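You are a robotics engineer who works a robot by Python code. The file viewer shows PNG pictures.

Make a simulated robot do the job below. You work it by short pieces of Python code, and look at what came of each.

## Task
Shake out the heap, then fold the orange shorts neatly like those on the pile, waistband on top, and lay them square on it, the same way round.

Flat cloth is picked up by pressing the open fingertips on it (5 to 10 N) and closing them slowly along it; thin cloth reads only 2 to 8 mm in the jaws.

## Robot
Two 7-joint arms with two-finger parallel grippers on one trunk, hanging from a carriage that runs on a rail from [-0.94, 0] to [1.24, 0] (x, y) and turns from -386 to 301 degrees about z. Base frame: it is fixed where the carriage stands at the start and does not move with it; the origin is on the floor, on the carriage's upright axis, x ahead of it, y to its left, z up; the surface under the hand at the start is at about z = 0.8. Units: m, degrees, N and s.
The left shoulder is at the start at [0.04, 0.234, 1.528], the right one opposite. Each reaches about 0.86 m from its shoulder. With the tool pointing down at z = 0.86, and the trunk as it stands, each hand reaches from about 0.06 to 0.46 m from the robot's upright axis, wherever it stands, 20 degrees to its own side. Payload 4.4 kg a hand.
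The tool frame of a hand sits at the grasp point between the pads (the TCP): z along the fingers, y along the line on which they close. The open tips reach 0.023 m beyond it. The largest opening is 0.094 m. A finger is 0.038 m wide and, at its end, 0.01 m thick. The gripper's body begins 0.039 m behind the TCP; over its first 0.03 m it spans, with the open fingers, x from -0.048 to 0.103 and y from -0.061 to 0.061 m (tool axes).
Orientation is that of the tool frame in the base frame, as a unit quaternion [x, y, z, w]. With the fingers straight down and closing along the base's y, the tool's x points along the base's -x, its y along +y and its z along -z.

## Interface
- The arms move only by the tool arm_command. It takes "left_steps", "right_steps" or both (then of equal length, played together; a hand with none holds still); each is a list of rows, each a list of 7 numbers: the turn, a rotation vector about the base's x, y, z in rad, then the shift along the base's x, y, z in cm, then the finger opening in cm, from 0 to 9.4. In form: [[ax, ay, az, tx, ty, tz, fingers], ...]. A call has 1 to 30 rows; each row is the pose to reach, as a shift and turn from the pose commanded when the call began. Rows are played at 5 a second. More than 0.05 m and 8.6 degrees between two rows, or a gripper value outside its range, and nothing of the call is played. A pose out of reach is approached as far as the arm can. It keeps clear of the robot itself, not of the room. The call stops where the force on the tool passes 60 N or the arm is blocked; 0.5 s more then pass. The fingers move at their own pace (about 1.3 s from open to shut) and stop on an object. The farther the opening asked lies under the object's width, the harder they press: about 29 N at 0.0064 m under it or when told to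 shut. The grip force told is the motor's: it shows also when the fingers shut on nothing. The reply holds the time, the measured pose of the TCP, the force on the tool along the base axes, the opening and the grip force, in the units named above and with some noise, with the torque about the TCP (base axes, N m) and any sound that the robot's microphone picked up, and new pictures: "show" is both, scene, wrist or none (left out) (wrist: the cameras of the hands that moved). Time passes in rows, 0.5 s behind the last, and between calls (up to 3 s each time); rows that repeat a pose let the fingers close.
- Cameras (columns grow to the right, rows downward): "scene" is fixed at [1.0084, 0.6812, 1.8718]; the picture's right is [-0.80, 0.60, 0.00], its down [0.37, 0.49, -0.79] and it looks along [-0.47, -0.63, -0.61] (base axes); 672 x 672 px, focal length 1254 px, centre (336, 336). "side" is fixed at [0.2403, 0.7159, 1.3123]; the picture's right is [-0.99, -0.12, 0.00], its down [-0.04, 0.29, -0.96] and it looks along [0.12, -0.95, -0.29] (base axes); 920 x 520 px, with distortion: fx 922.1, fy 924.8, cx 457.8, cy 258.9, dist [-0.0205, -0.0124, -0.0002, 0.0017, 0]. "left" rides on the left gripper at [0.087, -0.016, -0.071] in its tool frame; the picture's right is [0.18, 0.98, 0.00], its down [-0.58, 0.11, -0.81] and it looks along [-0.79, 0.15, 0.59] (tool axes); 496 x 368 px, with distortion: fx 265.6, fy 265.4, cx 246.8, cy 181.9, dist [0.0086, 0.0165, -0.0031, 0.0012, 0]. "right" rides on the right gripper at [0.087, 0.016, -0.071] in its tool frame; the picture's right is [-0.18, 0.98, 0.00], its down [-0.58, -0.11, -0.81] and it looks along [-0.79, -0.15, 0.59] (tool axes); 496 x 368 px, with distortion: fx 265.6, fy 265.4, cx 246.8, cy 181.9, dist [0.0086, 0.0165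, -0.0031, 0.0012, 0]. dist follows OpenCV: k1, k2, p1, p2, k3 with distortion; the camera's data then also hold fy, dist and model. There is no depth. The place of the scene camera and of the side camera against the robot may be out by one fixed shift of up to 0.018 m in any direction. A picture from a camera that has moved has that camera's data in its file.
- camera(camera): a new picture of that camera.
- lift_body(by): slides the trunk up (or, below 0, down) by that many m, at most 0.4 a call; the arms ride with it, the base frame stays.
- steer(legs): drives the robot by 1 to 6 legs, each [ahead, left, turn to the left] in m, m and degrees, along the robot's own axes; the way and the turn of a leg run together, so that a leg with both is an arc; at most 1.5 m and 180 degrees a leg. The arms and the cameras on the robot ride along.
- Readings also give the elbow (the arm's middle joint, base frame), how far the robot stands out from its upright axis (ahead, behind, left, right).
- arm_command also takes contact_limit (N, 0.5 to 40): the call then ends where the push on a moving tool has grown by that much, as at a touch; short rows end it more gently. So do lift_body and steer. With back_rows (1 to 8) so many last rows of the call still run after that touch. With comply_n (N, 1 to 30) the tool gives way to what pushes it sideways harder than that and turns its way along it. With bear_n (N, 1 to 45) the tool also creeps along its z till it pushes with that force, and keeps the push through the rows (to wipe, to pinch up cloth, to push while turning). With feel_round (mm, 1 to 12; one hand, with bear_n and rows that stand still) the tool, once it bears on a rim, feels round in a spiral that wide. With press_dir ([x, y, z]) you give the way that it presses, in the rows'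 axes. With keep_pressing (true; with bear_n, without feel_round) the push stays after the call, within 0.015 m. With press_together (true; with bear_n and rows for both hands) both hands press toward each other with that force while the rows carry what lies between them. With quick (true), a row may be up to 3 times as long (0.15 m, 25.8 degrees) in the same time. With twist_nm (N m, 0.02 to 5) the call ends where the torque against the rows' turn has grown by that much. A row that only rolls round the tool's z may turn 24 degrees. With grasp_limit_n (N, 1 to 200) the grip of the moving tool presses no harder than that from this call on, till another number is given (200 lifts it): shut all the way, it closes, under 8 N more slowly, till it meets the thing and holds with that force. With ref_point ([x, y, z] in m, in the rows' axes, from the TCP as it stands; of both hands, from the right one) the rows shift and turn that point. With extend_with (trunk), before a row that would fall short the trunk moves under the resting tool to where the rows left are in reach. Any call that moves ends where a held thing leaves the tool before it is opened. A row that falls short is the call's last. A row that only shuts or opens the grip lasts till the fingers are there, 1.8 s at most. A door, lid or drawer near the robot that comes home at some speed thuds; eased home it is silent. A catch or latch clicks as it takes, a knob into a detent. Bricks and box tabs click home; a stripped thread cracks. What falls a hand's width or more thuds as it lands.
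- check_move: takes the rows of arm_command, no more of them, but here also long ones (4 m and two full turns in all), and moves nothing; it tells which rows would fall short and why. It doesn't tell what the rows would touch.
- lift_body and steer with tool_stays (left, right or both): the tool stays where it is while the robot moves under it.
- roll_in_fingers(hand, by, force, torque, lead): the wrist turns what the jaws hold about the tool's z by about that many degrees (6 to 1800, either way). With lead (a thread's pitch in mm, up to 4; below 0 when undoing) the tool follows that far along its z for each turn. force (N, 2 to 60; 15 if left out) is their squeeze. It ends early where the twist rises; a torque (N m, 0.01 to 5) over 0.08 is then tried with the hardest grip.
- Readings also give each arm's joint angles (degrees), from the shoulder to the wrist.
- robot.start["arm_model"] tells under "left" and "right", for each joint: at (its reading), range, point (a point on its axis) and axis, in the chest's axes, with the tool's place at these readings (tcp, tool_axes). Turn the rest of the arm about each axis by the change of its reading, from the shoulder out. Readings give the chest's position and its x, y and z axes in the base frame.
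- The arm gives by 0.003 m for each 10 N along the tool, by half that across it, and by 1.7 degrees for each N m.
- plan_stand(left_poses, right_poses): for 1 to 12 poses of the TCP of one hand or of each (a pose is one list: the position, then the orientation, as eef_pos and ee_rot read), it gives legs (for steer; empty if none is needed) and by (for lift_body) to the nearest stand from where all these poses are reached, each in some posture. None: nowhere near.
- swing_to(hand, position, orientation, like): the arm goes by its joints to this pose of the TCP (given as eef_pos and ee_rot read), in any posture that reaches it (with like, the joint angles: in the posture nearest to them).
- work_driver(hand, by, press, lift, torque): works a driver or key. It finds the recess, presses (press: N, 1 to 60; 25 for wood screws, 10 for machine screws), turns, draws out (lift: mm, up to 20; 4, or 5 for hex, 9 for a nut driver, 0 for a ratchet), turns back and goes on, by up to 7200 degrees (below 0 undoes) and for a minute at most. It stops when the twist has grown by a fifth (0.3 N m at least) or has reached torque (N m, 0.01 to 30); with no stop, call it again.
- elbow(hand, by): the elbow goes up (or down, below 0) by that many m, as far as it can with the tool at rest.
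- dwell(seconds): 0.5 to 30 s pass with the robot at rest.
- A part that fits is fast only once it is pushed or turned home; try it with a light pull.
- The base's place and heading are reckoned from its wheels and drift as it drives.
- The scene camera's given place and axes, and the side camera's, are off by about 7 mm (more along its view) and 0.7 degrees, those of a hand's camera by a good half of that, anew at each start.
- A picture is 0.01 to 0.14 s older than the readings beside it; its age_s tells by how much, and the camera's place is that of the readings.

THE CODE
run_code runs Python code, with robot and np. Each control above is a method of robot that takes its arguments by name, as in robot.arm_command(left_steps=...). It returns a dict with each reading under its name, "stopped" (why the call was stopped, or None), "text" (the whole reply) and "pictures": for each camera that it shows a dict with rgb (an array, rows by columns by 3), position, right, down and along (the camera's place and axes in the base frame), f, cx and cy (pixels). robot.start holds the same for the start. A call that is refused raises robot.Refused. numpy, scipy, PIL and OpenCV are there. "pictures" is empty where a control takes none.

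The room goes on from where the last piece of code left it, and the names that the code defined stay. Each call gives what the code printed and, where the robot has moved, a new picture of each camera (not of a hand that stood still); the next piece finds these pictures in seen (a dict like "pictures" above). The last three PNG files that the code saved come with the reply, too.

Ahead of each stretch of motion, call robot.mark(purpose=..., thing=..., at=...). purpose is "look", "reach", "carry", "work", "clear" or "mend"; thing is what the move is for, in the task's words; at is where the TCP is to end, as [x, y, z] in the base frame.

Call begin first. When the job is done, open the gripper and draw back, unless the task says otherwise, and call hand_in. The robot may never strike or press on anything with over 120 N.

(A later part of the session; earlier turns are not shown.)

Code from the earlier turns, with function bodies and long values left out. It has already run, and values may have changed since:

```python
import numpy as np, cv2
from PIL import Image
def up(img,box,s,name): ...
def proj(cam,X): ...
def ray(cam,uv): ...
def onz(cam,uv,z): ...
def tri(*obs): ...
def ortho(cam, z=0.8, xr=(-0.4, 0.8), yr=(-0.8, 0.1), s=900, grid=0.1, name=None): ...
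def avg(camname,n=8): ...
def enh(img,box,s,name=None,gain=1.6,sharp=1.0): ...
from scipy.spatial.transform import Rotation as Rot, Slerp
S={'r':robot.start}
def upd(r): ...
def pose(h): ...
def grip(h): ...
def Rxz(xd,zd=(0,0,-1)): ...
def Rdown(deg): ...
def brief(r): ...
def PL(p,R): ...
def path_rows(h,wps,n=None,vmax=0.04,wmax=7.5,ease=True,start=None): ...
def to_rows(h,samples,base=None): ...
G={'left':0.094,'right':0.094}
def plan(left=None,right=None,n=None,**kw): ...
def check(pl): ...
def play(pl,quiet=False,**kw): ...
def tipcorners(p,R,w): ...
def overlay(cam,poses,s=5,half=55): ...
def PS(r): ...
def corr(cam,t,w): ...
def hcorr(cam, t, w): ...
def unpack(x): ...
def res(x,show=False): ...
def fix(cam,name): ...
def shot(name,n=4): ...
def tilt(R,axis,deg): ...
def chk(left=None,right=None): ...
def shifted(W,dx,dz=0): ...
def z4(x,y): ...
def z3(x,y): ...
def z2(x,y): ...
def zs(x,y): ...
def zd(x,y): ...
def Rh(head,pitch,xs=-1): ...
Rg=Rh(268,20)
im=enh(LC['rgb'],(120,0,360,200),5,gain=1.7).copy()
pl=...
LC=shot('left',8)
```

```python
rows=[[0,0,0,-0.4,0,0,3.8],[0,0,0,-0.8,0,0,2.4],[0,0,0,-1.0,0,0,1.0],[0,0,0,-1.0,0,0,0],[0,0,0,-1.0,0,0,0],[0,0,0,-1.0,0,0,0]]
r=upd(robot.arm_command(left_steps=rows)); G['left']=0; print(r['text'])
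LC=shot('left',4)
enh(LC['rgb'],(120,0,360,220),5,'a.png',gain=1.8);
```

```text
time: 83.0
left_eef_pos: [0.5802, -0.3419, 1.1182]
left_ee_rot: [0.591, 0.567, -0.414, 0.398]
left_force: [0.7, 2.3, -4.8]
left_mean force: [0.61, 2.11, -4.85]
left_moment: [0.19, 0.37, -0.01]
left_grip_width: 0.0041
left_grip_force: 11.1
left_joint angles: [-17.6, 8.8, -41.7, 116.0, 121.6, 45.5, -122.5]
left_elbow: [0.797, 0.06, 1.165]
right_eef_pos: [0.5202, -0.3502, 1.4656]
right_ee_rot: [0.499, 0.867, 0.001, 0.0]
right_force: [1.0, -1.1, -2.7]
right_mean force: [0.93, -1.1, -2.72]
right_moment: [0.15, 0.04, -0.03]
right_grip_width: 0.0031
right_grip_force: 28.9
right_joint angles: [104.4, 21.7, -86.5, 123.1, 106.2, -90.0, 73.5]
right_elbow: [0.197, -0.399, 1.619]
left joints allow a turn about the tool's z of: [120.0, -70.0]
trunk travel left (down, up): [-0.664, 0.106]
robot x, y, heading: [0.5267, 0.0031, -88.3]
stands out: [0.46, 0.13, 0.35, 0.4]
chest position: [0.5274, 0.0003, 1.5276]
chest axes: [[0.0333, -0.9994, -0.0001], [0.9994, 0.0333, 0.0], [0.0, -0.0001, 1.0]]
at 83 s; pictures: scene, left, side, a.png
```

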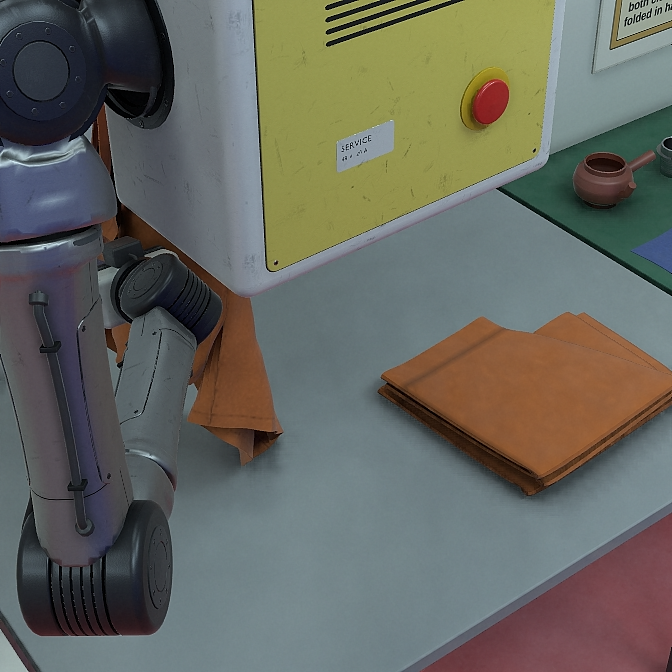

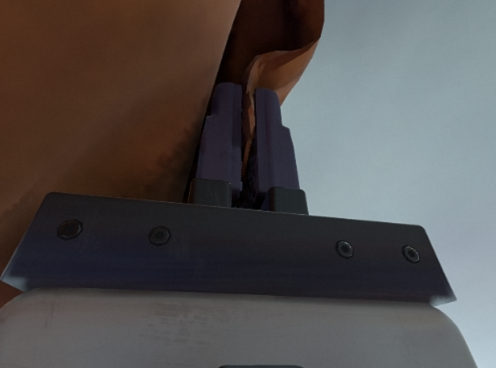

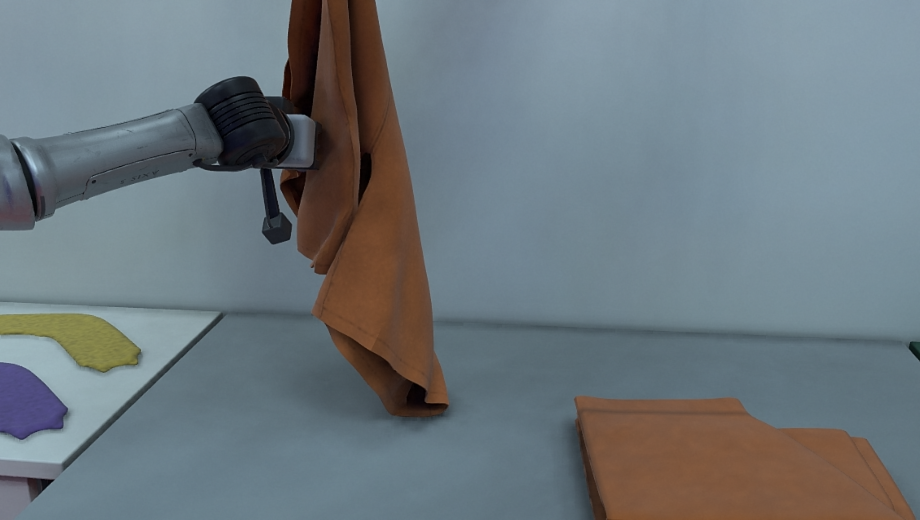

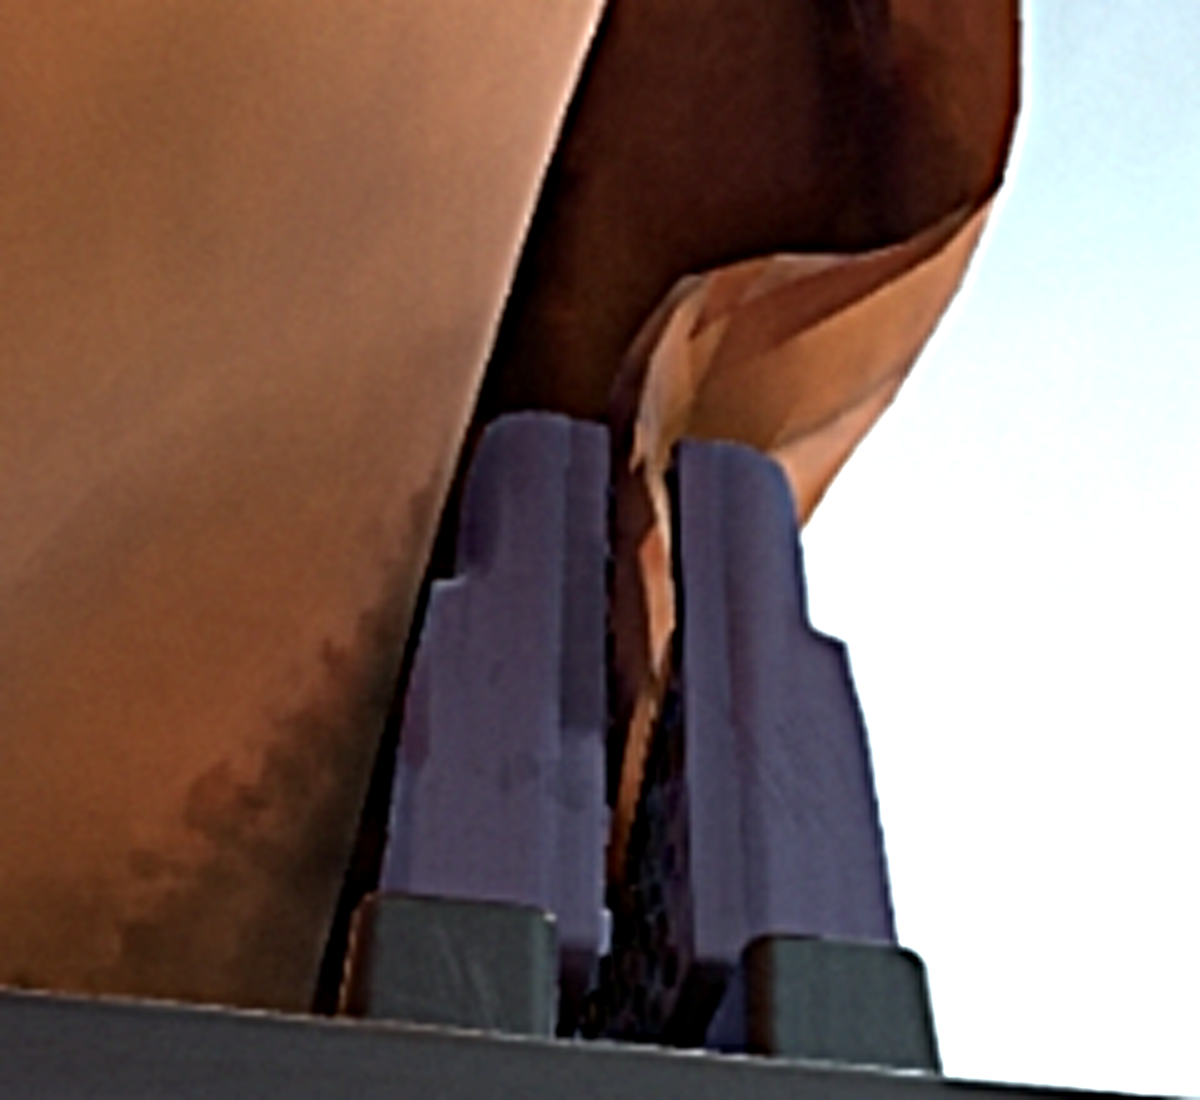

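```python
robot.mark(purpose='work',thing='orange shorts: spread by both waistband corners',at=[0.685,-0.40,1.385])
pL,RLc=pose('left'); pR,RRc=pose('right')
n=26; Ls=[];Rs=[]
tt=np.cumsum([1,2]+[3]*(n-4)+[2,1]); tt=tt/tt[-1]
tip0=pR-[0,0,0.023]; d0=pL-tip0; L0=np.linalg.norm(d0); a0=np.arctan2(-d0[2],np.hypot(d0[0],d0[1])); print(L0,np.degrees(a0))
for t in tt:
    pr=pR+(np.array([0.38,-0.40,1.40])-pR)*t
    a=a0+(np.radians(-1.5)-a0)*t; L=L0+(0.305-L0)*min(1,t*3)
    psi=88*min(1,t*1.5); al=80*t
    Rl=tilt(tilt(RLc,(0,0,1),-psi),(0,1,0),-al)
    p=pr-[0,0,0.023]+np.array([L*np.cos(a),d0[1]*(1-t),-L*np.sin(a)])
    Ls.append((p,Rl,0)); Rs.append((pr,Rdown(120+148*t),0))
pl={'left':Ls,'right':Rs}; print(Ls[-1][0],Ls[-1][1].as_matrix().round(2))
print(max(np.degrees((b[1]*a[1].inv()).magnitude()) for a,b in zip(Ls[:-1],Ls[1:])))
rr=check(pl)
if 'every row' in rr['text']:
    r=play(pl)
```

```text
0.3300064393311137 79.42362700427093
[ 0.68489548 -0.4         1.38498397] [[ 0.99 -0.    0.17]
 [-0.   -1.    0.01]
 [ 0.17 -0.01 -0.99]]
6.430596956042673
left hand would fall short: row 11, 12, 13, 14, 15, 16, 17, 18, 19, 20, 21, 22, 23, 24, 25, 26 (row 11: joint 3, 5 at its end (1 is at the shoulder); short by 0.011 m and 6.0 degrees; another posture of the arm reaches the last pose; with extend_with the robot looks for a place from which the rows are in reach)
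at 83 s; pictures: scene, side
```

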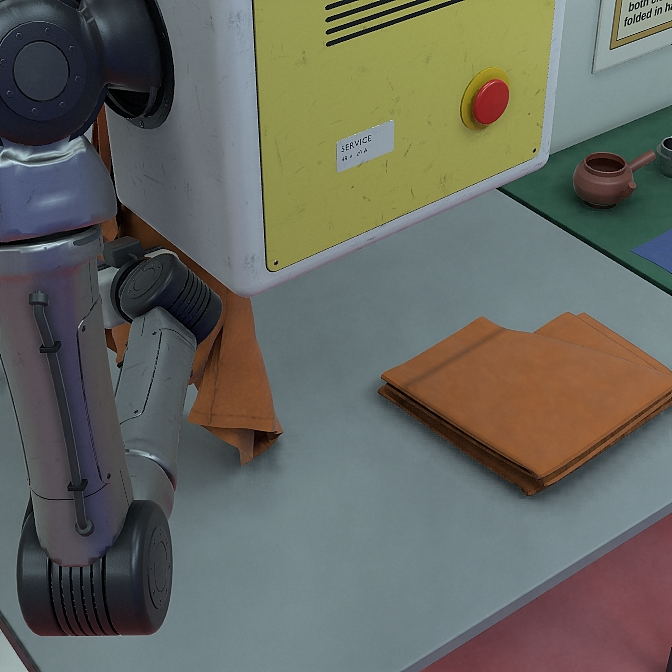

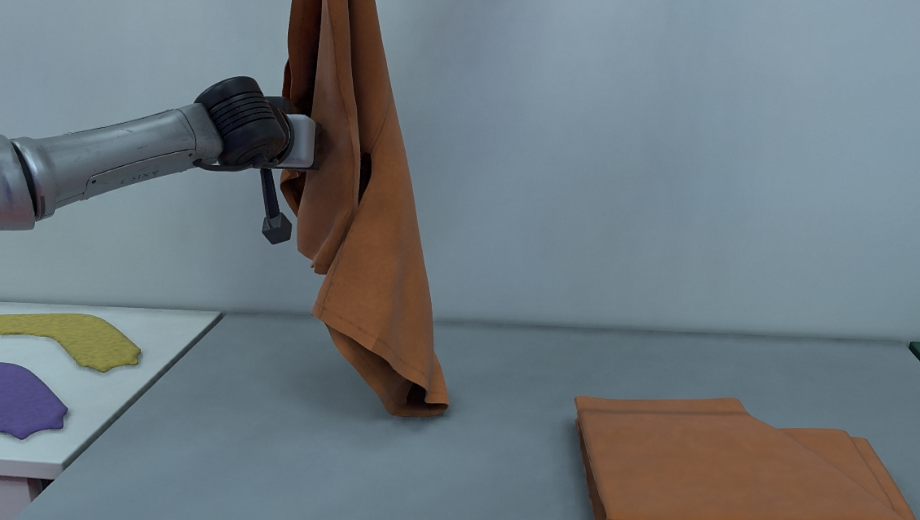

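```python
def mk(n,tpsi,tal0):
    Ls=[];Rs=[]
    tt=np.cumsum([1,2]+[3]*(n-4)+[2,1]); tt=tt/tt[-1]
    for t in tt:
        pr=pR+(np.array([0.38,-0.40,1.40])-pR)*t**1.5
        a=a0+(np.radians(-1.5)-a0)*t; L=L0+(0.315-L0)*min(1,t*3)
        psi=88*min(1,t/tpsi); al=80*np.clip((t-tal0)/(1-tal0),0,1)
        Rl=tilt(tilt(RLc,(0,0,1),-psi),(0,1,0),-al)
        p=pr-[0,0,0.023]+np.array([L*np.cos(a),d0[1]*(1-t),-L*np.sin(a)])
        Ls.append((p,Rl,0)); Rs.append((pr,Rdown(120+148*t),0))
    return {'left':Ls,'right':Rs}
for tpsi,tal0 in [(0.5,0.3),(0.45,0.45),(0.42,0.5)]:
    pl=mk(30,tpsi,tal0); Ls=pl['left']
    print(max(np.degrees((b[1]*a[1].inv()).magnitude()) for a,b in zip(Ls[:-1],Ls[1:])))
    rr=check(pl)
    if 'every row' in rr['text']:
        r=play(pl); break
```

```text
7.4935449171759805
every row is in reach
time: 89.6
left_eef_pos: [0.6945, -0.3998, 1.3851]
left_ee_rot: [0.996, 0.0, 0.085, -0.003]
left_force: [1.5, -0.9, -0.8]
left_moment: [0.24, 0.27, -0.03]
left_grip_width: 0.0037
left_grip_force: 11.0
left_joint angles: [121.2, 32.3, -123.7, 124.9, 102.7, -72.9, -9.8]
left_elbow: [0.95, -0.318, 1.685]
right_eef_pos: [0.38, -0.4004, 1.3998]
right_ee_rot: [-0.694, 0.72, 0.001, -0.001]
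right_force: [2.3, -0.8, -0.8]
right_moment: [0.5, 0.12, 0.03]
right_grip_width: 0.0031
right_grip_force: 28.9
right_joint angles: [87.5, 45.0, -80.7, 128.2, 93.3, -97.0, -92.8]
right_elbow: [0.061, -0.342, 1.521]
left joints allow a turn about the tool's z of: [160.0, -190.0]
right joints allow a turn about the tool's z of: [260.0, -80.0]
trunk travel left (down, up): [-0.664, 0.106]
robot x, y, heading: [0.5267, 0.0031, -88.3]
stands out: [0.51, 0.09, 0.49, 0.55]
chest position: [0.5275, 0.0003, 1.5283]
chest axes: [[0.0333, -0.9994, -0.0001], [0.9994, 0.0333, 0.0001], [-0.0001, -0.0001, 1.0]]
at 90 s; pictures: scene, right, left, side
```

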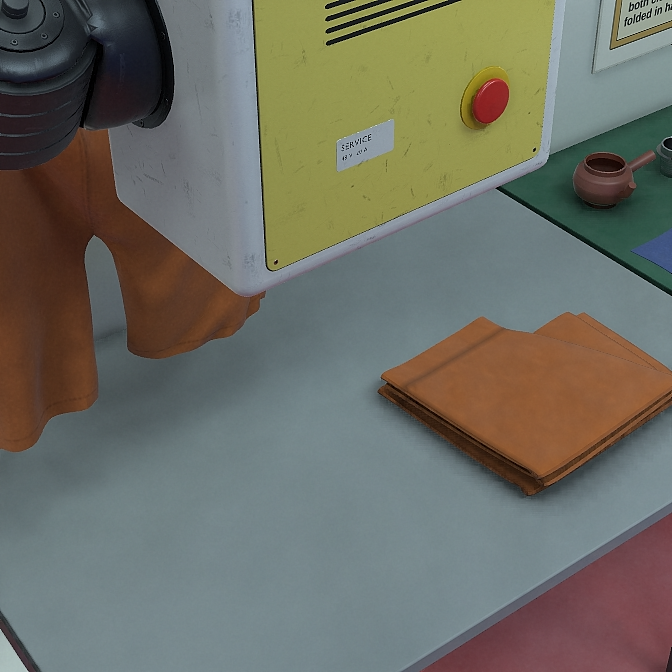

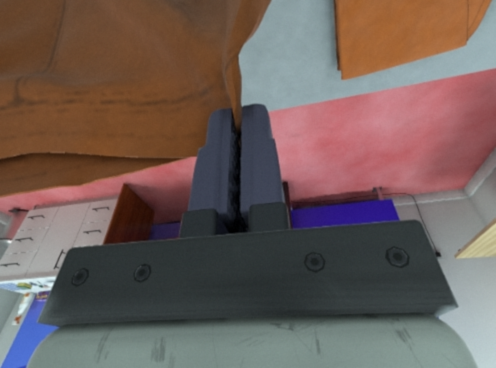

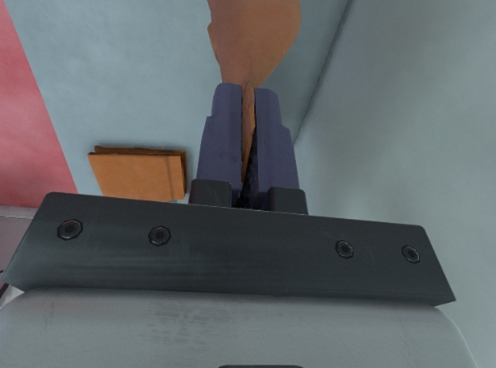

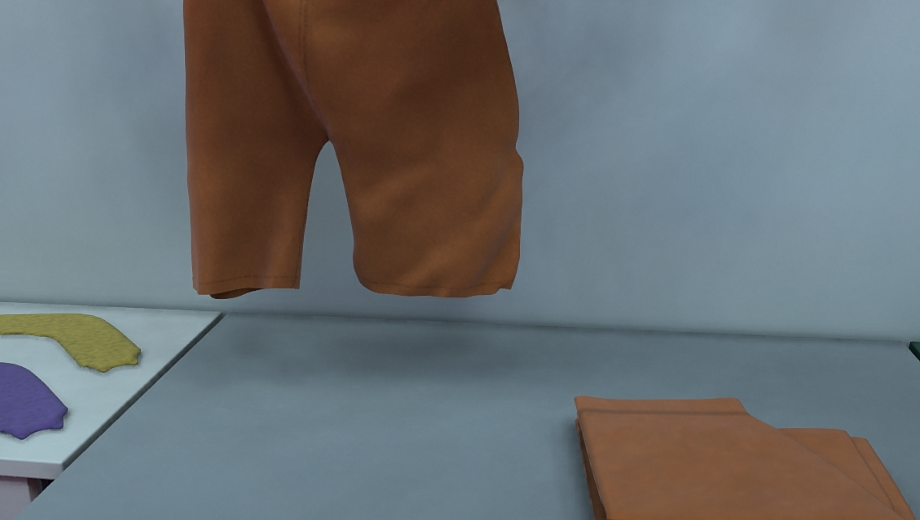

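```python
robot.mark(purpose='work',thing='orange shorts: draw the waistband straight',at=[0.715,-0.40,1.385])
n=14
rows=[[0,float(-np.radians(10)*min(1,(i+1)/5)),0,0.22*(i+1),0,0,0] for i in range(n)]+[[0,0,0,-0.45,0,0,0]]
r=upd(robot.arm_command(left_steps=rows,contact_limit=6,back_rows=1)); print(r['text'])
```

```text
Traceback (most recent call last):
  File "code38", line 5, in <module>
    r=upd(robot.arm_command(left_steps=rows,contact_limit=6,back_rows=1)); print(r['text'])
          ~~~~~~~~~~~~~~~~~^^^^^^^^^^^^^^^^^^^^^^^^^^^^^^^^^^^^^^^^^^^^^
Refused: row 15 steps farther than a row can; nothing moved
at 90 s; pictures: scene, side
```

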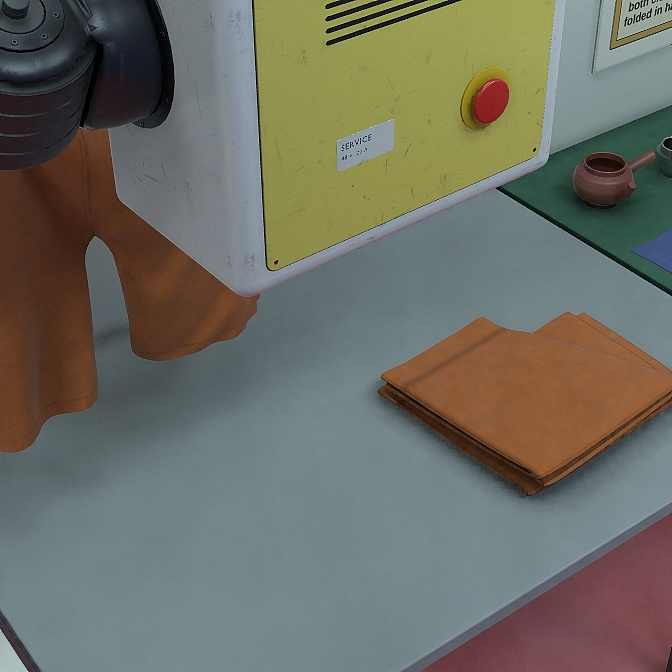

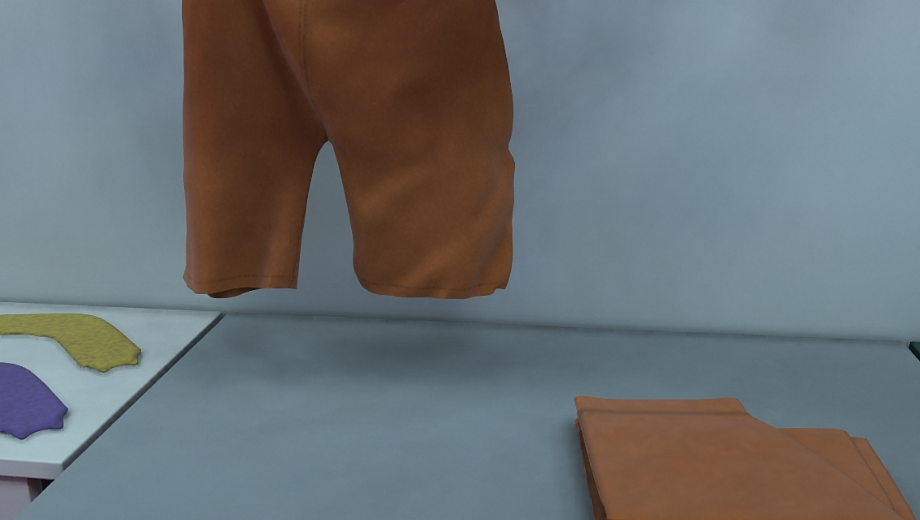

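```python
r=upd(robot.arm_command(left_steps=rows[:-1],contact_limit=5)); print(r['text'])
```

```text
time: 96.1
left_eef_pos: [0.7184, -0.3996, 1.3853]
left_ee_rot: [0.985, 0.002, 0.172, -0.001]
left_force: [-1.3, -1.7, -1.5]
left_moment: [0.29, 0.13, 0.04]
left_grip_width: 0.0037
left_grip_force: 10.8
left_joint angles: [123.3, 29.8, -127.4, 124.9, 101.7, -78.7, -9.0]
left_elbow: [0.937, -0.319, 1.697]
right_eef_pos: [0.381, -0.4002, 1.4006]
right_ee_rot: [-0.693, 0.721, 0.0, 0.0]
right_force: [3.4, -1.2, -2.0]
right_moment: [0.33, 0.07, 0.04]
right_grip_width: 0.0031
right_grip_force: 29.2
right_joint angles: [87.6, 44.9, -80.7, 128.2, 93.4, -97.1, -92.6]
right_elbow: [0.062, -0.343, 1.521]
left joints allow a turn about the tool's z of: [160.0, -180.0]
trunk travel left (down, up): [-0.665, 0.105]
robot x, y, heading: [0.5267, 0.0031, -88.3]
stands out: [0.51, 0.09, 0.48, 0.55]
chest position: [0.5275, 0.0004, 1.5278]
chest axes: [[0.0333, -0.9994, -0.0001], [0.9994, 0.0333, 0.0001], [-0.0001, -0.0001, 1.0]]
stopped in row 13 (left hand): the force on the tool changed by as much as was asked; the commanded pose now lies on the row's line, as far along as the tool got
at 96 s; pictures: scene, left, side
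```

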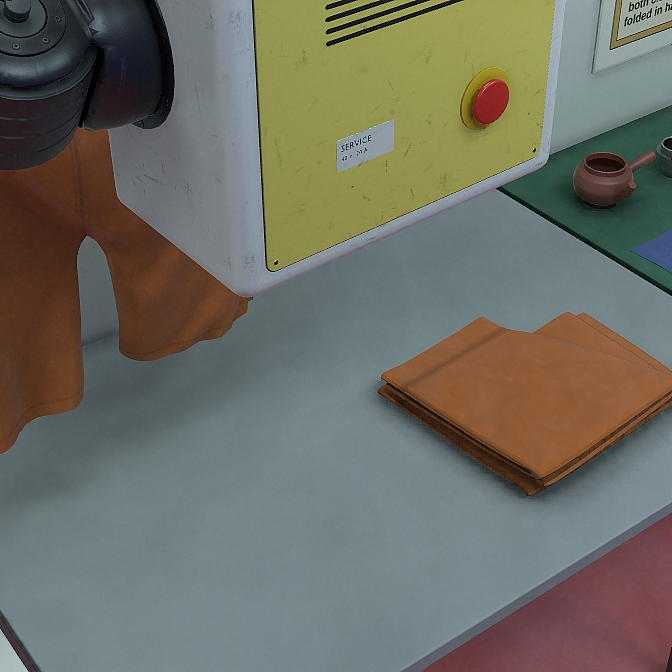

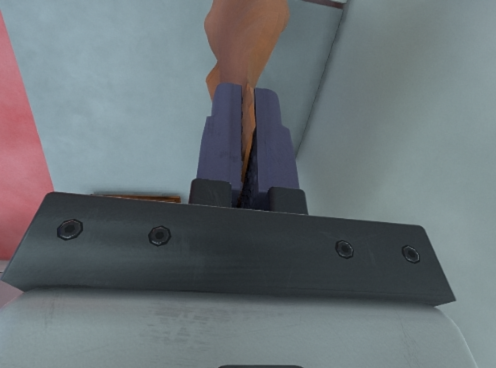

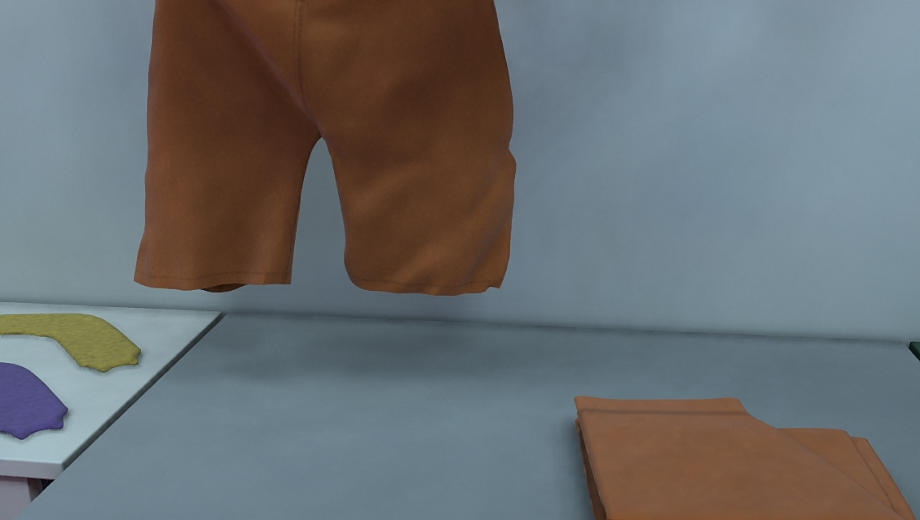

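```python
robot.mark(purpose='work',thing='shake out the orange shorts',at=[0.381,-0.40,1.40])
seq=[(4,8),(5,9),(0,-4),(0,-4),(5,9),(5,9),(0,-4),(0,-4),(5,9),(5,9),(0,-4),(0,-4),(0,-1),(0,0)]
Lr=[[0,0,0,-0.2,y,z,0] for y,z in seq]; Rr=[[0,0,0,0,y,z,0] for y,z in seq]
rr=robot.check_move(left_steps=Lr,right_steps=Rr); print(rr['text'])
if 'every row' in rr['text']:
    r=upd(robot.arm_command(left_steps=Lr,right_steps=Rr,quick=True,show='both')); print(r['text'])
    Image.fromarray(r['pictures']['side']['rgb']).save('a.png') if 'side' in r['pictures'] else None
```

```text
every row is in reach
time: 99.6
left_eef_pos: [0.7165, -0.3995, 1.386]
left_ee_rot: [0.985, -0.001, 0.171, -0.002]
left_force: [-2.1, -1.8, -1.6]
left_moment: [0.34, -0.12, -0.17]
left_grip_width: 0.0037
left_grip_force: 10.0
left_joint angles: [120.9, 31.1, -124.2, 124.9, 100.6, -81.6, -8.6]
left_elbow: [0.944, -0.322, 1.684]
right_eef_pos: [0.3804, -0.3998, 1.4005]
right_ee_rot: [-0.693, 0.721, 0.001, -0.001]
right_force: [3.1, -1.3, -1.2]
right_moment: [0.55, 0.2, -0.34]
right_grip_width: 0.0031
right_grip_force: 29.4
right_joint angles: [87.2, 44.9, -80.2, 128.3, 93.3, -97.4, -92.5]
right_elbow: [0.062, -0.342, 1.519]
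left joints allow a turn about the tool's z of: [160.0, -180.0]
right joints allow a turn about the tool's z of: [260.0, -80.0]
trunk travel left (down, up): [-0.665, 0.105]
robot x, y, heading: [0.5267, 0.0031, -88.3]
stands out: [0.51, 0.09, 0.48, 0.55]
chest position: [0.5274, 0.0003, 1.5277]
chest axes: [[0.0332, -0.9994, -0.0001], [0.9994, 0.0332, 0.0], [0.0, -0.0001, 1.0]]
at 100 s; pictures: scene, side
```

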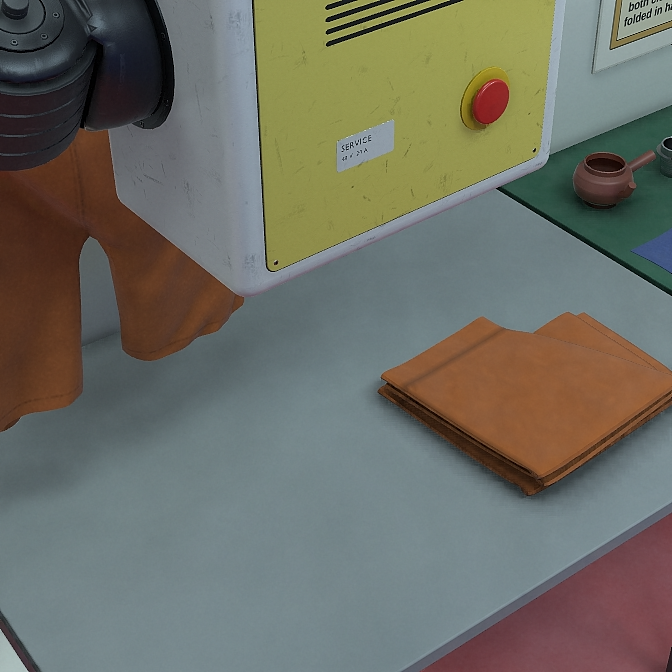

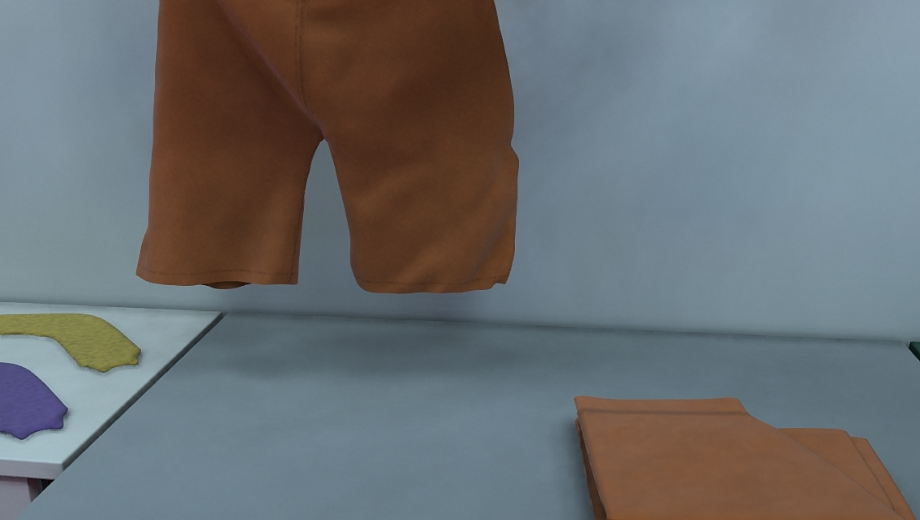

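```python
pL,RLc=pose('left'); pR,RRc=pose('right')
from scipy.interpolate import CubicSpline, PchipInterpolator
key=np.array([[-0.40,1.40],[-0.465,1.345],[-0.488,1.30],[-0.47,1.258],[-0.36,1.15],[-0.23,1.02],[-0.11,0.90],[-0.06,0.855],[-0.025,0.834]])
sk=np.concatenate([[0],np.cumsum(np.linalg.norm(np.diff(key,axis=0),axis=1))]); f=PchipInterpolator(sk,key)
n=23; w=np.array([1,2]+[3]*(n-6)+[2.5,2,1.3,0.7]); tt=np.cumsum(w)/w.sum()
Ls=[];Rs=[]
for t in tt:
    y,z=f(t*sk[-1]); dx=-0.012*min(1,t*3)
    k=np.clip((1.15-z)/(1.15-0.85),0,1)
    Rl=tilt(RLc,(1,0,0),-42*k)
    Ls.append((np.array([pL[0]+dx,y+0.008*k,z-0.0145*(1-k)+0.008*k]),Rl,0)); Rs.append((np.array([pR[0]+dx,y,z]),RRc,0))
pl={'left':Ls,'right':Rs}
print(Ls[-1][0],Ls[-1][1].apply([0,0,1]),Rs[-1][0],max(np.linalg.norm(b[0]-a[0]) for a,b in zip(Rs[:-1],Rs[1:])))
print([round(float(np.linalg.norm(a[0]-b[0])),4) for a,b in zip(Ls,Rs)])
check(pl)
W=[(0.69,-0.04,0.825),(0.53,-0.04,0.98),(0.37,-0.04,0.835)]; Hm=[(0.76,-0.45,0.825),(0.53,-0.45,1.04),(0.29,-0.45,0.835)]
print(robot.plan_stand(left_poses=[PL(p,Rdown(90)) for p in W],right_poses=[PL(p,Rdown(90)) for p in Hm])['text'])
print(robot.plan_stand(left_poses=[PL(p,Rdown(90)) for p in Hm],right_poses=[PL(p,Rdown(270)) for p in W])['text'])
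```

```text
[ 0.7045 -0.017   0.842 ] [ 0.3370523  -0.62729719 -0.70206408] [ 0.3684 -0.025   0.834 ] 0.04062539192082587
[0.3364, 0.3364, 0.3364, 0.3364, 0.3364, 0.3364, 0.3364, 0.3364, 0.3364, 0.3364, 0.3363, 0.3362, 0.3362, 0.3362, 0.3361, 0.3361, 0.3361, 0.3362, 0.3362, 0.3363, 0.3363, 0.3363, 0.3363]
every row is in reach
legs: [[0.0, 0.0, 60.0]]
by: -0.1
legs: [[0.0, 0.0, -90.0]]
by: -0.1
at 103 s; pictures: scene, side
```

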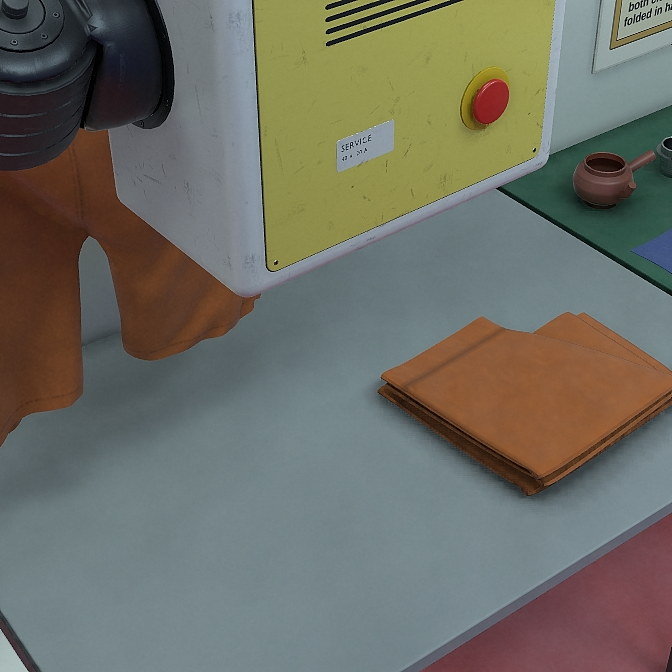

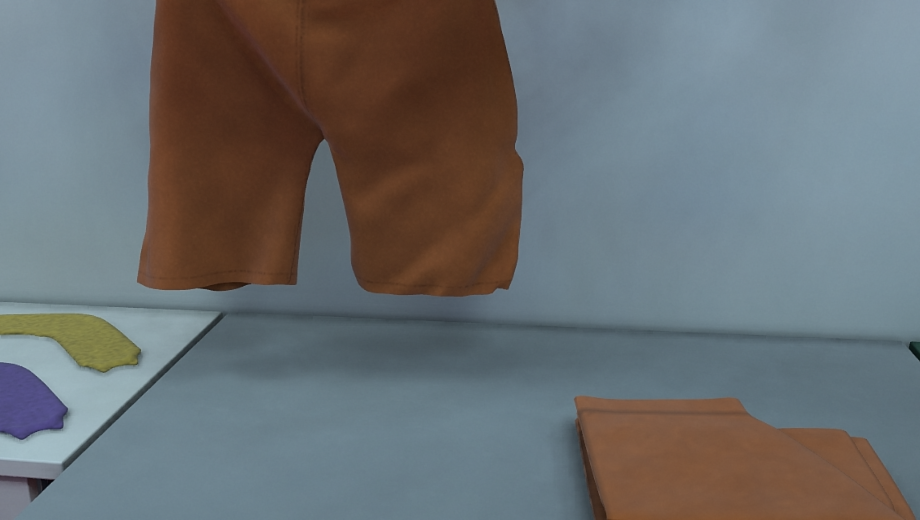

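```python
robot.mark(purpose='work',thing='lay the shaken-out orange shorts flat on the table',at=[0.368,-0.025,0.834])
r=play(pl)
SC=shot('scene',4); SD=shot('side',4)
a=ortho(SC,z=0.805,xr=(0.15,0.9),yr=(-0.66,0.08),s=900,grid=0.05); b=ortho(SD,z=0.805,xr=(0.15,0.9),yr=(-0.66,0.08),s=900,grid=0.05)
Image.fromarray(np.clip(np.hstack([a,b])*1.4,0,255).astype(np.uint8)).save('a.png')
```

```text
time: 109.0
left_eef_pos: [0.7061, -0.0179, 0.8416]
left_ee_rot: [0.921, 0.062, 0.159, 0.35]
left_force: [-2.5, -0.5, -1.1]
left_moment: [0.45, -0.09, -0.01]
left_grip_width: 0.0037
left_grip_force: 10.7
left_joint angles: [5.6, 19.7, -121.1, 75.1, -27.7, -95.9, 44.2]
left_elbow: [0.865, -0.048, 1.166]
right_eef_pos: [0.369, -0.0256, 0.8341]
right_ee_rot: [-0.693, 0.721, -0.001, -0.001]
right_force: [1.5, -1.8, 0.3]
right_moment: [0.31, -0.15, -0.17]
right_grip_width: 0.0031
right_grip_force: 29.3
right_joint angles: [13.7, 30.8, -113.9, 90.9, 0.9, -57.5, -66.0]
right_elbow: [0.13, -0.12, 1.198]
left joints allow a turn about the tool's z of: [230.0, -140.0]
right joints allow a turn about the tool's z of: [290.0, -130.0]
trunk travel left (down, up): [-0.665, 0.105]
robot x, y, heading: [0.5267, 0.0031, -88.3]
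stands out: [0.28, 0.14, 0.42, 0.48]
chest position: [0.5275, 0.0002, 1.5274]
chest axes: [[0.0333, -0.9994, 0.0001], [0.9994, 0.0333, 0.0], [0.0, 0.0001, 1.0]]
at 109 s; pictures: scene, right, left, side, a.png
```

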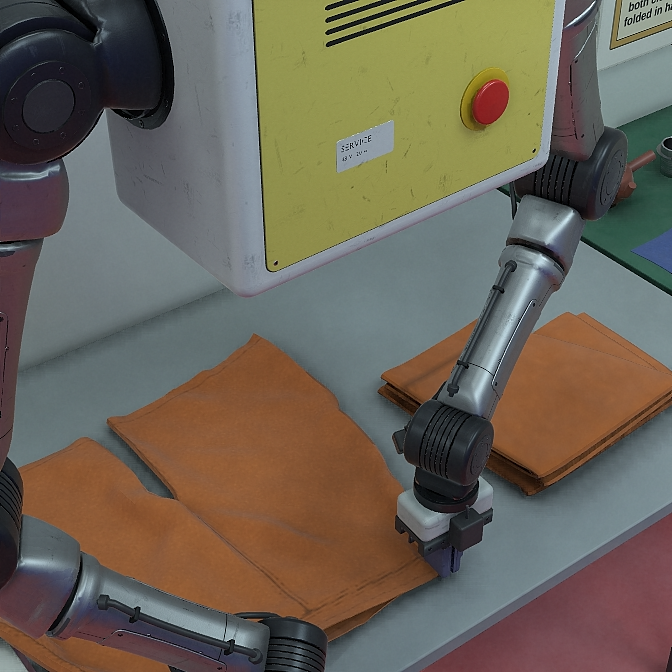

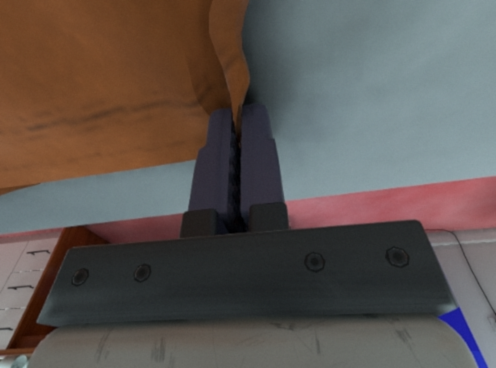

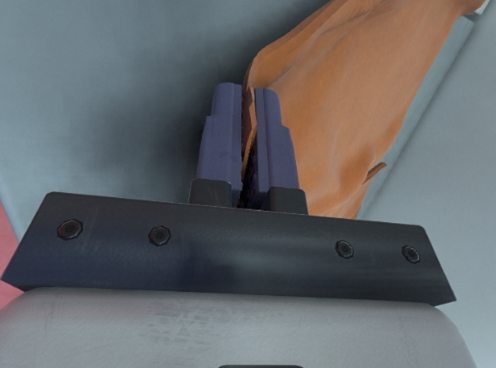

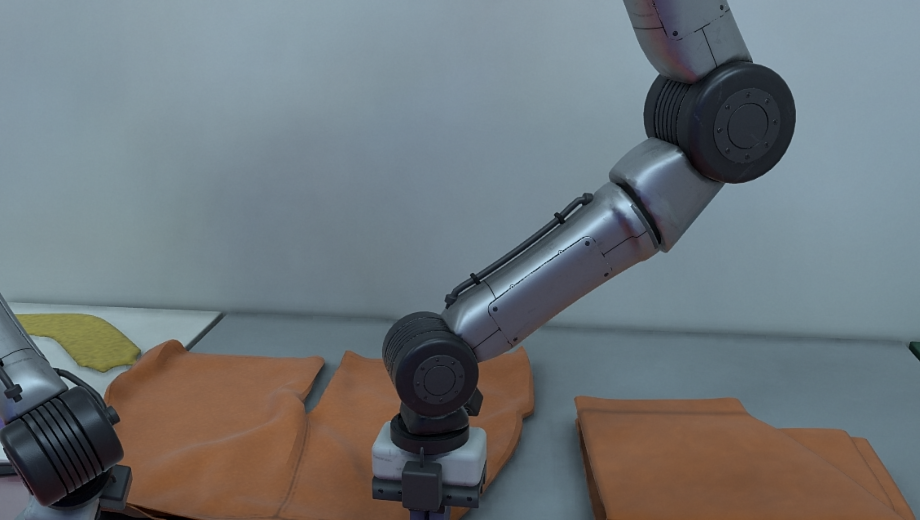

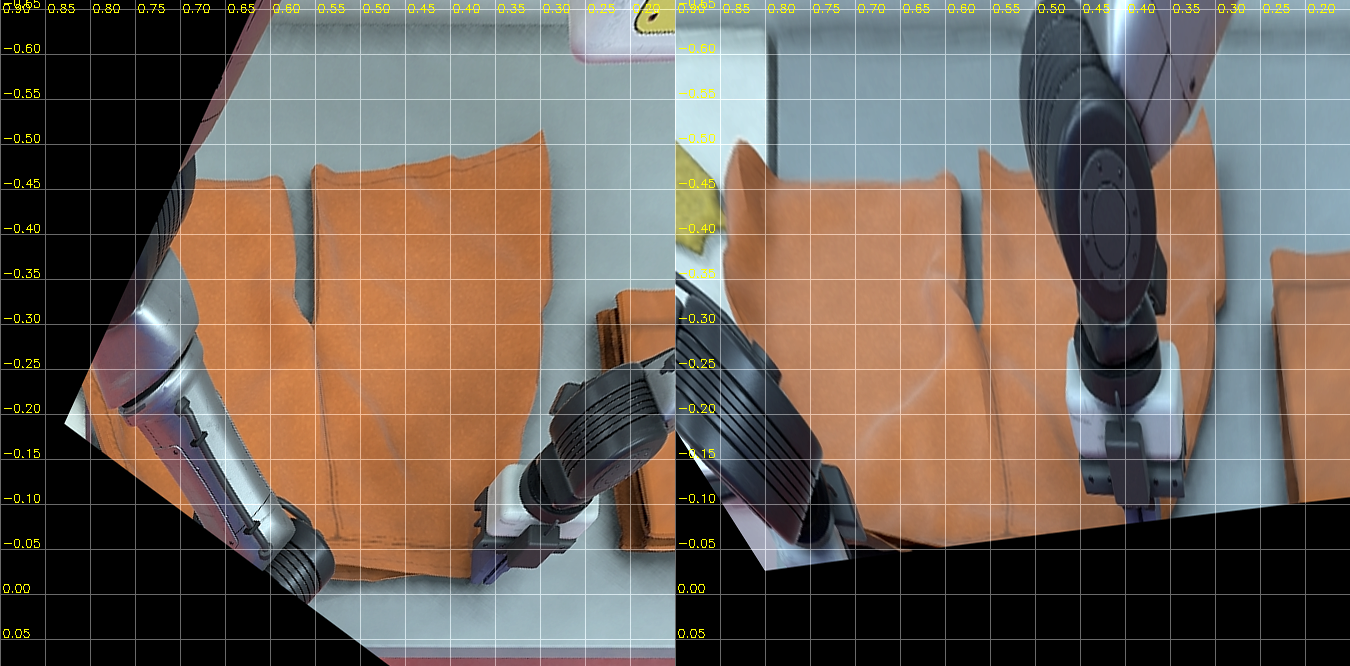

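```python
def stand():
    r=S['r']; c=np.array(r['chest position'],float); ax=np.array(r['chest axes'],float)
    return c,np.degrees(np.arctan2(ax[0][1],ax[0][0]))
def emu(W,x0,head,dz):
    """poses wanted from stand (x0,head,dz) -> the same arm poses from the present stand"""
    c,h=stand(); Rz=Rot.from_euler('z',h-head,degrees=True); c2=np.array([x0,0,c[2]+dz])
    return [(c+Rz.apply(np.array(p,float)-c2),Rz*R,g) for p,R,g in W]
def foldarc(A,B,hgt,n):
    A=np.array(A,float);B=np.array(B,float); out=[]
    for t in np.linspace(0,np.pi,n):
        p=A+(B-A)*(1-np.cos(t))/2; p[2]+=hgt*np.sin(t); out.append(p)
    return out
import io,contextlib
def q(left=None,right=None):
    with contextlib.redirect_stdout(io.StringIO()): r=chk(left,right)
    return r['text'][:230]
for hl,hr in [(95,95),(95,275)]:
  for x0,head,dz in [(0.527,-45,-0.1),(0.527,-35,-0.1),(0.527,-25,-0.1),(0.527,-35,-0.15),(0.527,-45,-0.18),(0.57,-40,-0.15),(0.48,-25,-0.15)]:
    Lw=[((0.70,-0.02,0.93),Rdown(hl),0.05)]+[(p,Rdown(hl),0) for p in foldarc((0.70,-0.02,0.825),(0.37,-0.05,0.84),0.14,9)]
    Rw=[((0.80,-0.43,0.93),Rdown(hr),0.05)]+[(p,Rdown(hr),0) for p in foldarc((0.80,-0.43,0.825),(0.335,-0.48,0.84),0.2,9)]
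    print(hl,hr,x0,head,dz,q(emu(Lw,x0,head,dz),emu(Rw,x0,head,dz)))
```

```text
95 95 0.527 -45 -0.1 right hand would fall short: row 1, 2, 3, 4, 5, 6, 7, 8, 9, 10 (row 1: joint 3, 7 at its end (1 is at the shoulder); short by 0.143 m and 40.0 degrees; another posture of the arm reaches the last pose; with extend_with the robot l
95 95 0.527 -35 -0.1 right hand would fall short: row 1, 2, 3, 4, 5, 6, 7, 8, 9, 10 (row 1: joint 3, 7 at its end (1 is at the shoulder); short by 0.121 m and 33.0 degrees; another posture of the arm reaches the last pose; with extend_with the robot l
95 95 0.527 -25 -0.1 right hand would fall short: row 1, 2, 3, 4, 5, 6, 7, 8, 9, 10 (row 1: joint 3, 7 at its end (1 is at the shoulder); short by 0.101 m and 27.0 degrees; another posture of the arm reaches the last pose; with extend_with the robot l
95 95 0.527 -35 -0.15 right hand would fall short: row 1, 2, 3, 4, 5, 6, 7, 8, 9, 10 (row 1: joint 3, 7 at its end (1 is at the shoulder); short by 0.125 m and 33.0 degrees; another posture of the arm reaches the last pose; with extend_with the robot l
95 95 0.527 -45 -0.18 right hand would fall short: row 1, 2, 3, 4, 5, 6, 7, 8, 9, 10 (row 1: joint 3, 7 at its end (1 is at the shoulder); short by 0.147 m and 38.0 degrees; another posture of the arm reaches the last pose; with extend_with the robot l
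95 95 0.57 -40 -0.15 right hand would fall short: row 1, 2, 3, 4, 5, 6, 7, 8, 9, 10 (row 1: joint 3, 7 at its end (1 is at the shoulder); short by 0.121 m and 34.0 degrees; another posture of the arm reaches the last pose; with extend_with the robot l
95 95 0.48 -25 -0.15 right hand would fall short: row 1, 2, 3, 4, 5, 6, 7, 8, 9, 10 (row 1: joint 3, 7 at its end (1 is at the shoulder); short by 0.125 m and 30.0 degrees; another posture of the arm reaches the last pose; with extend_with the robot l
95 275 0.527 -45 -0.1 every row is in reach
95 275 0.527 -35 -0.1 every row is in reach
95 275 0.527 -25 -0.1 every row is in reach
95 275 0.527 -35 -0.15 every row is in reach
95 275 0.527 -45 -0.18 every row is in reach
95 275 0.57 -40 -0.15 every row is in reach
95 275 0.48 -25 -0.15 every row is in reach
at 109 s; pictures: scene, side
```

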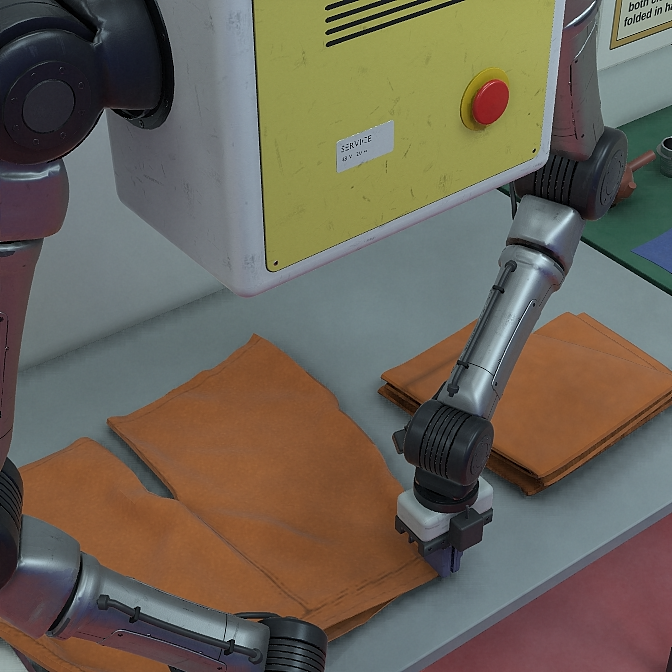

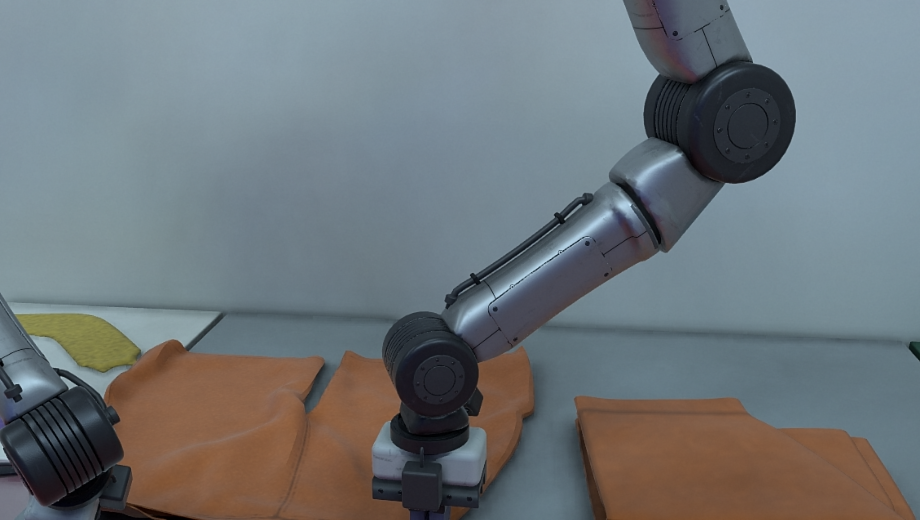

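```python
SCflat=SC
robot.mark(purpose='clear',thing='waistband corners of the flat orange shorts',at=[0.41,-0.33,1.03])
pL,RLc=pose('left'); pR,RRc=pose('right'); zl=RLc.apply([0,0,1])
Ls=[(pL+[0,0,0.002],RLc,0.015),(pL+[0,0.003,0.004],RLc,0.03),(pL+[0,0.006,0.005],RLc,0.03),(pL+[0,0.006,0.005]-zl*0.02,RLc,0.03),(pL+[0,0.012,0.003]-zl*0.05,RLc,0.035)]
Rs=[(pR+[-0.004,0,0.001],RRc,0.015),(pR+[-0.012,0,0.002],RRc,0.035),(pR+[-0.02,0,0.003],RRc,0.052),(pR+[-0.022,0,0.015],RRc,0.055),(pR+[-0.02,-0.005,0.045],RRc,0.055)]
wl=[((0.675,0.0,0.95),tilt(Rdown(20),(1,0,0),-20),0.05),((0.645,-0.10,1.03),Rdown(52),0.055)]
wr=[((0.36,-0.10,0.97),Rdown(260),0.06),((0.41,-0.33,1.03),Rdown(232),0.06)]
n=max(path_rows('left',wl,start=Ls[-1]),path_rows('right',wr,start=Rs[-1]))
pl={'left':Ls+path_rows('left',wl,n=n,start=Ls[-1]),'right':Rs+path_rows('right',wr,n=n,start=Rs[-1])}
print(len(pl['left'])); rr=check(pl)
if 'every row' in rr['text']:
    r=play(pl)
    SC=shot('scene',6); SD=shot('side',6)
    a=ortho(SC,z=0.805,xr=(0.15,0.9),yr=(-0.66,0.08),s=900,grid=0.05); b=ortho(SD,z=0.805,xr=(0.15,0.9),yr=(-0.66,0.08),s=900,grid=0.05)
    Image.fromarray(np.clip(np.hstack([a,b])*1.4,0,255).astype(np.uint8)).save('a.png')
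    enh(SD['rgb'],(0,300,560,520),2.5,'b.png',gain=1.4)
```

```text
17
every row is in reach
time: 112.8
left_eef_pos: [0.6449, -0.0996, 1.03]
left_ee_rot: [0.898, 0.439, 0.001, 0.0]
left_force: [1.5, 0.9, -0.1]
left_moment: [-0.02, 0.16, -0.21]
left_grip_width: 0.0544
left_grip_force: 0.0
left_joint angles: [13.8, 37.9, -93.4, 128.7, 11.7, -90.2, 53.0]
left_elbow: [0.97, -0.098, 1.222]
right_eef_pos: [0.4092, -0.3301, 1.0294]
right_ee_rot: [-0.438, 0.899, 0.003, 0.003]
right_force: [1.0, 0.6, 0.2]
right_moment: [-0.04, 0.06, -0.07]
right_grip_width: 0.0598
right_grip_force: 0.0
right_joint angles: [40.0, 36.6, -89.3, 109.9, 42.1, -77.7, -61.6]
right_elbow: [0.103, -0.26, 1.283]
left joints allow a turn about the tool's z of: [270.0, -200.0]
right joints allow a turn about the tool's z of: [300.0, -150.0]
trunk travel left (down, up): [-0.665, 0.105]
robot x, y, heading: [0.5267, 0.003, -88.3]
stands out: [0.41, 0.09, 0.51, 0.5]
chest position: [0.5274, 0.0003, 1.5277]
chest axes: [[0.0333, -0.9994, 0.0], [0.9994, 0.0333, 0.0], [0.0, 0.0, 1.0]]
at 113 s; pictures: scene, right, left, side, a.png, b.png
```

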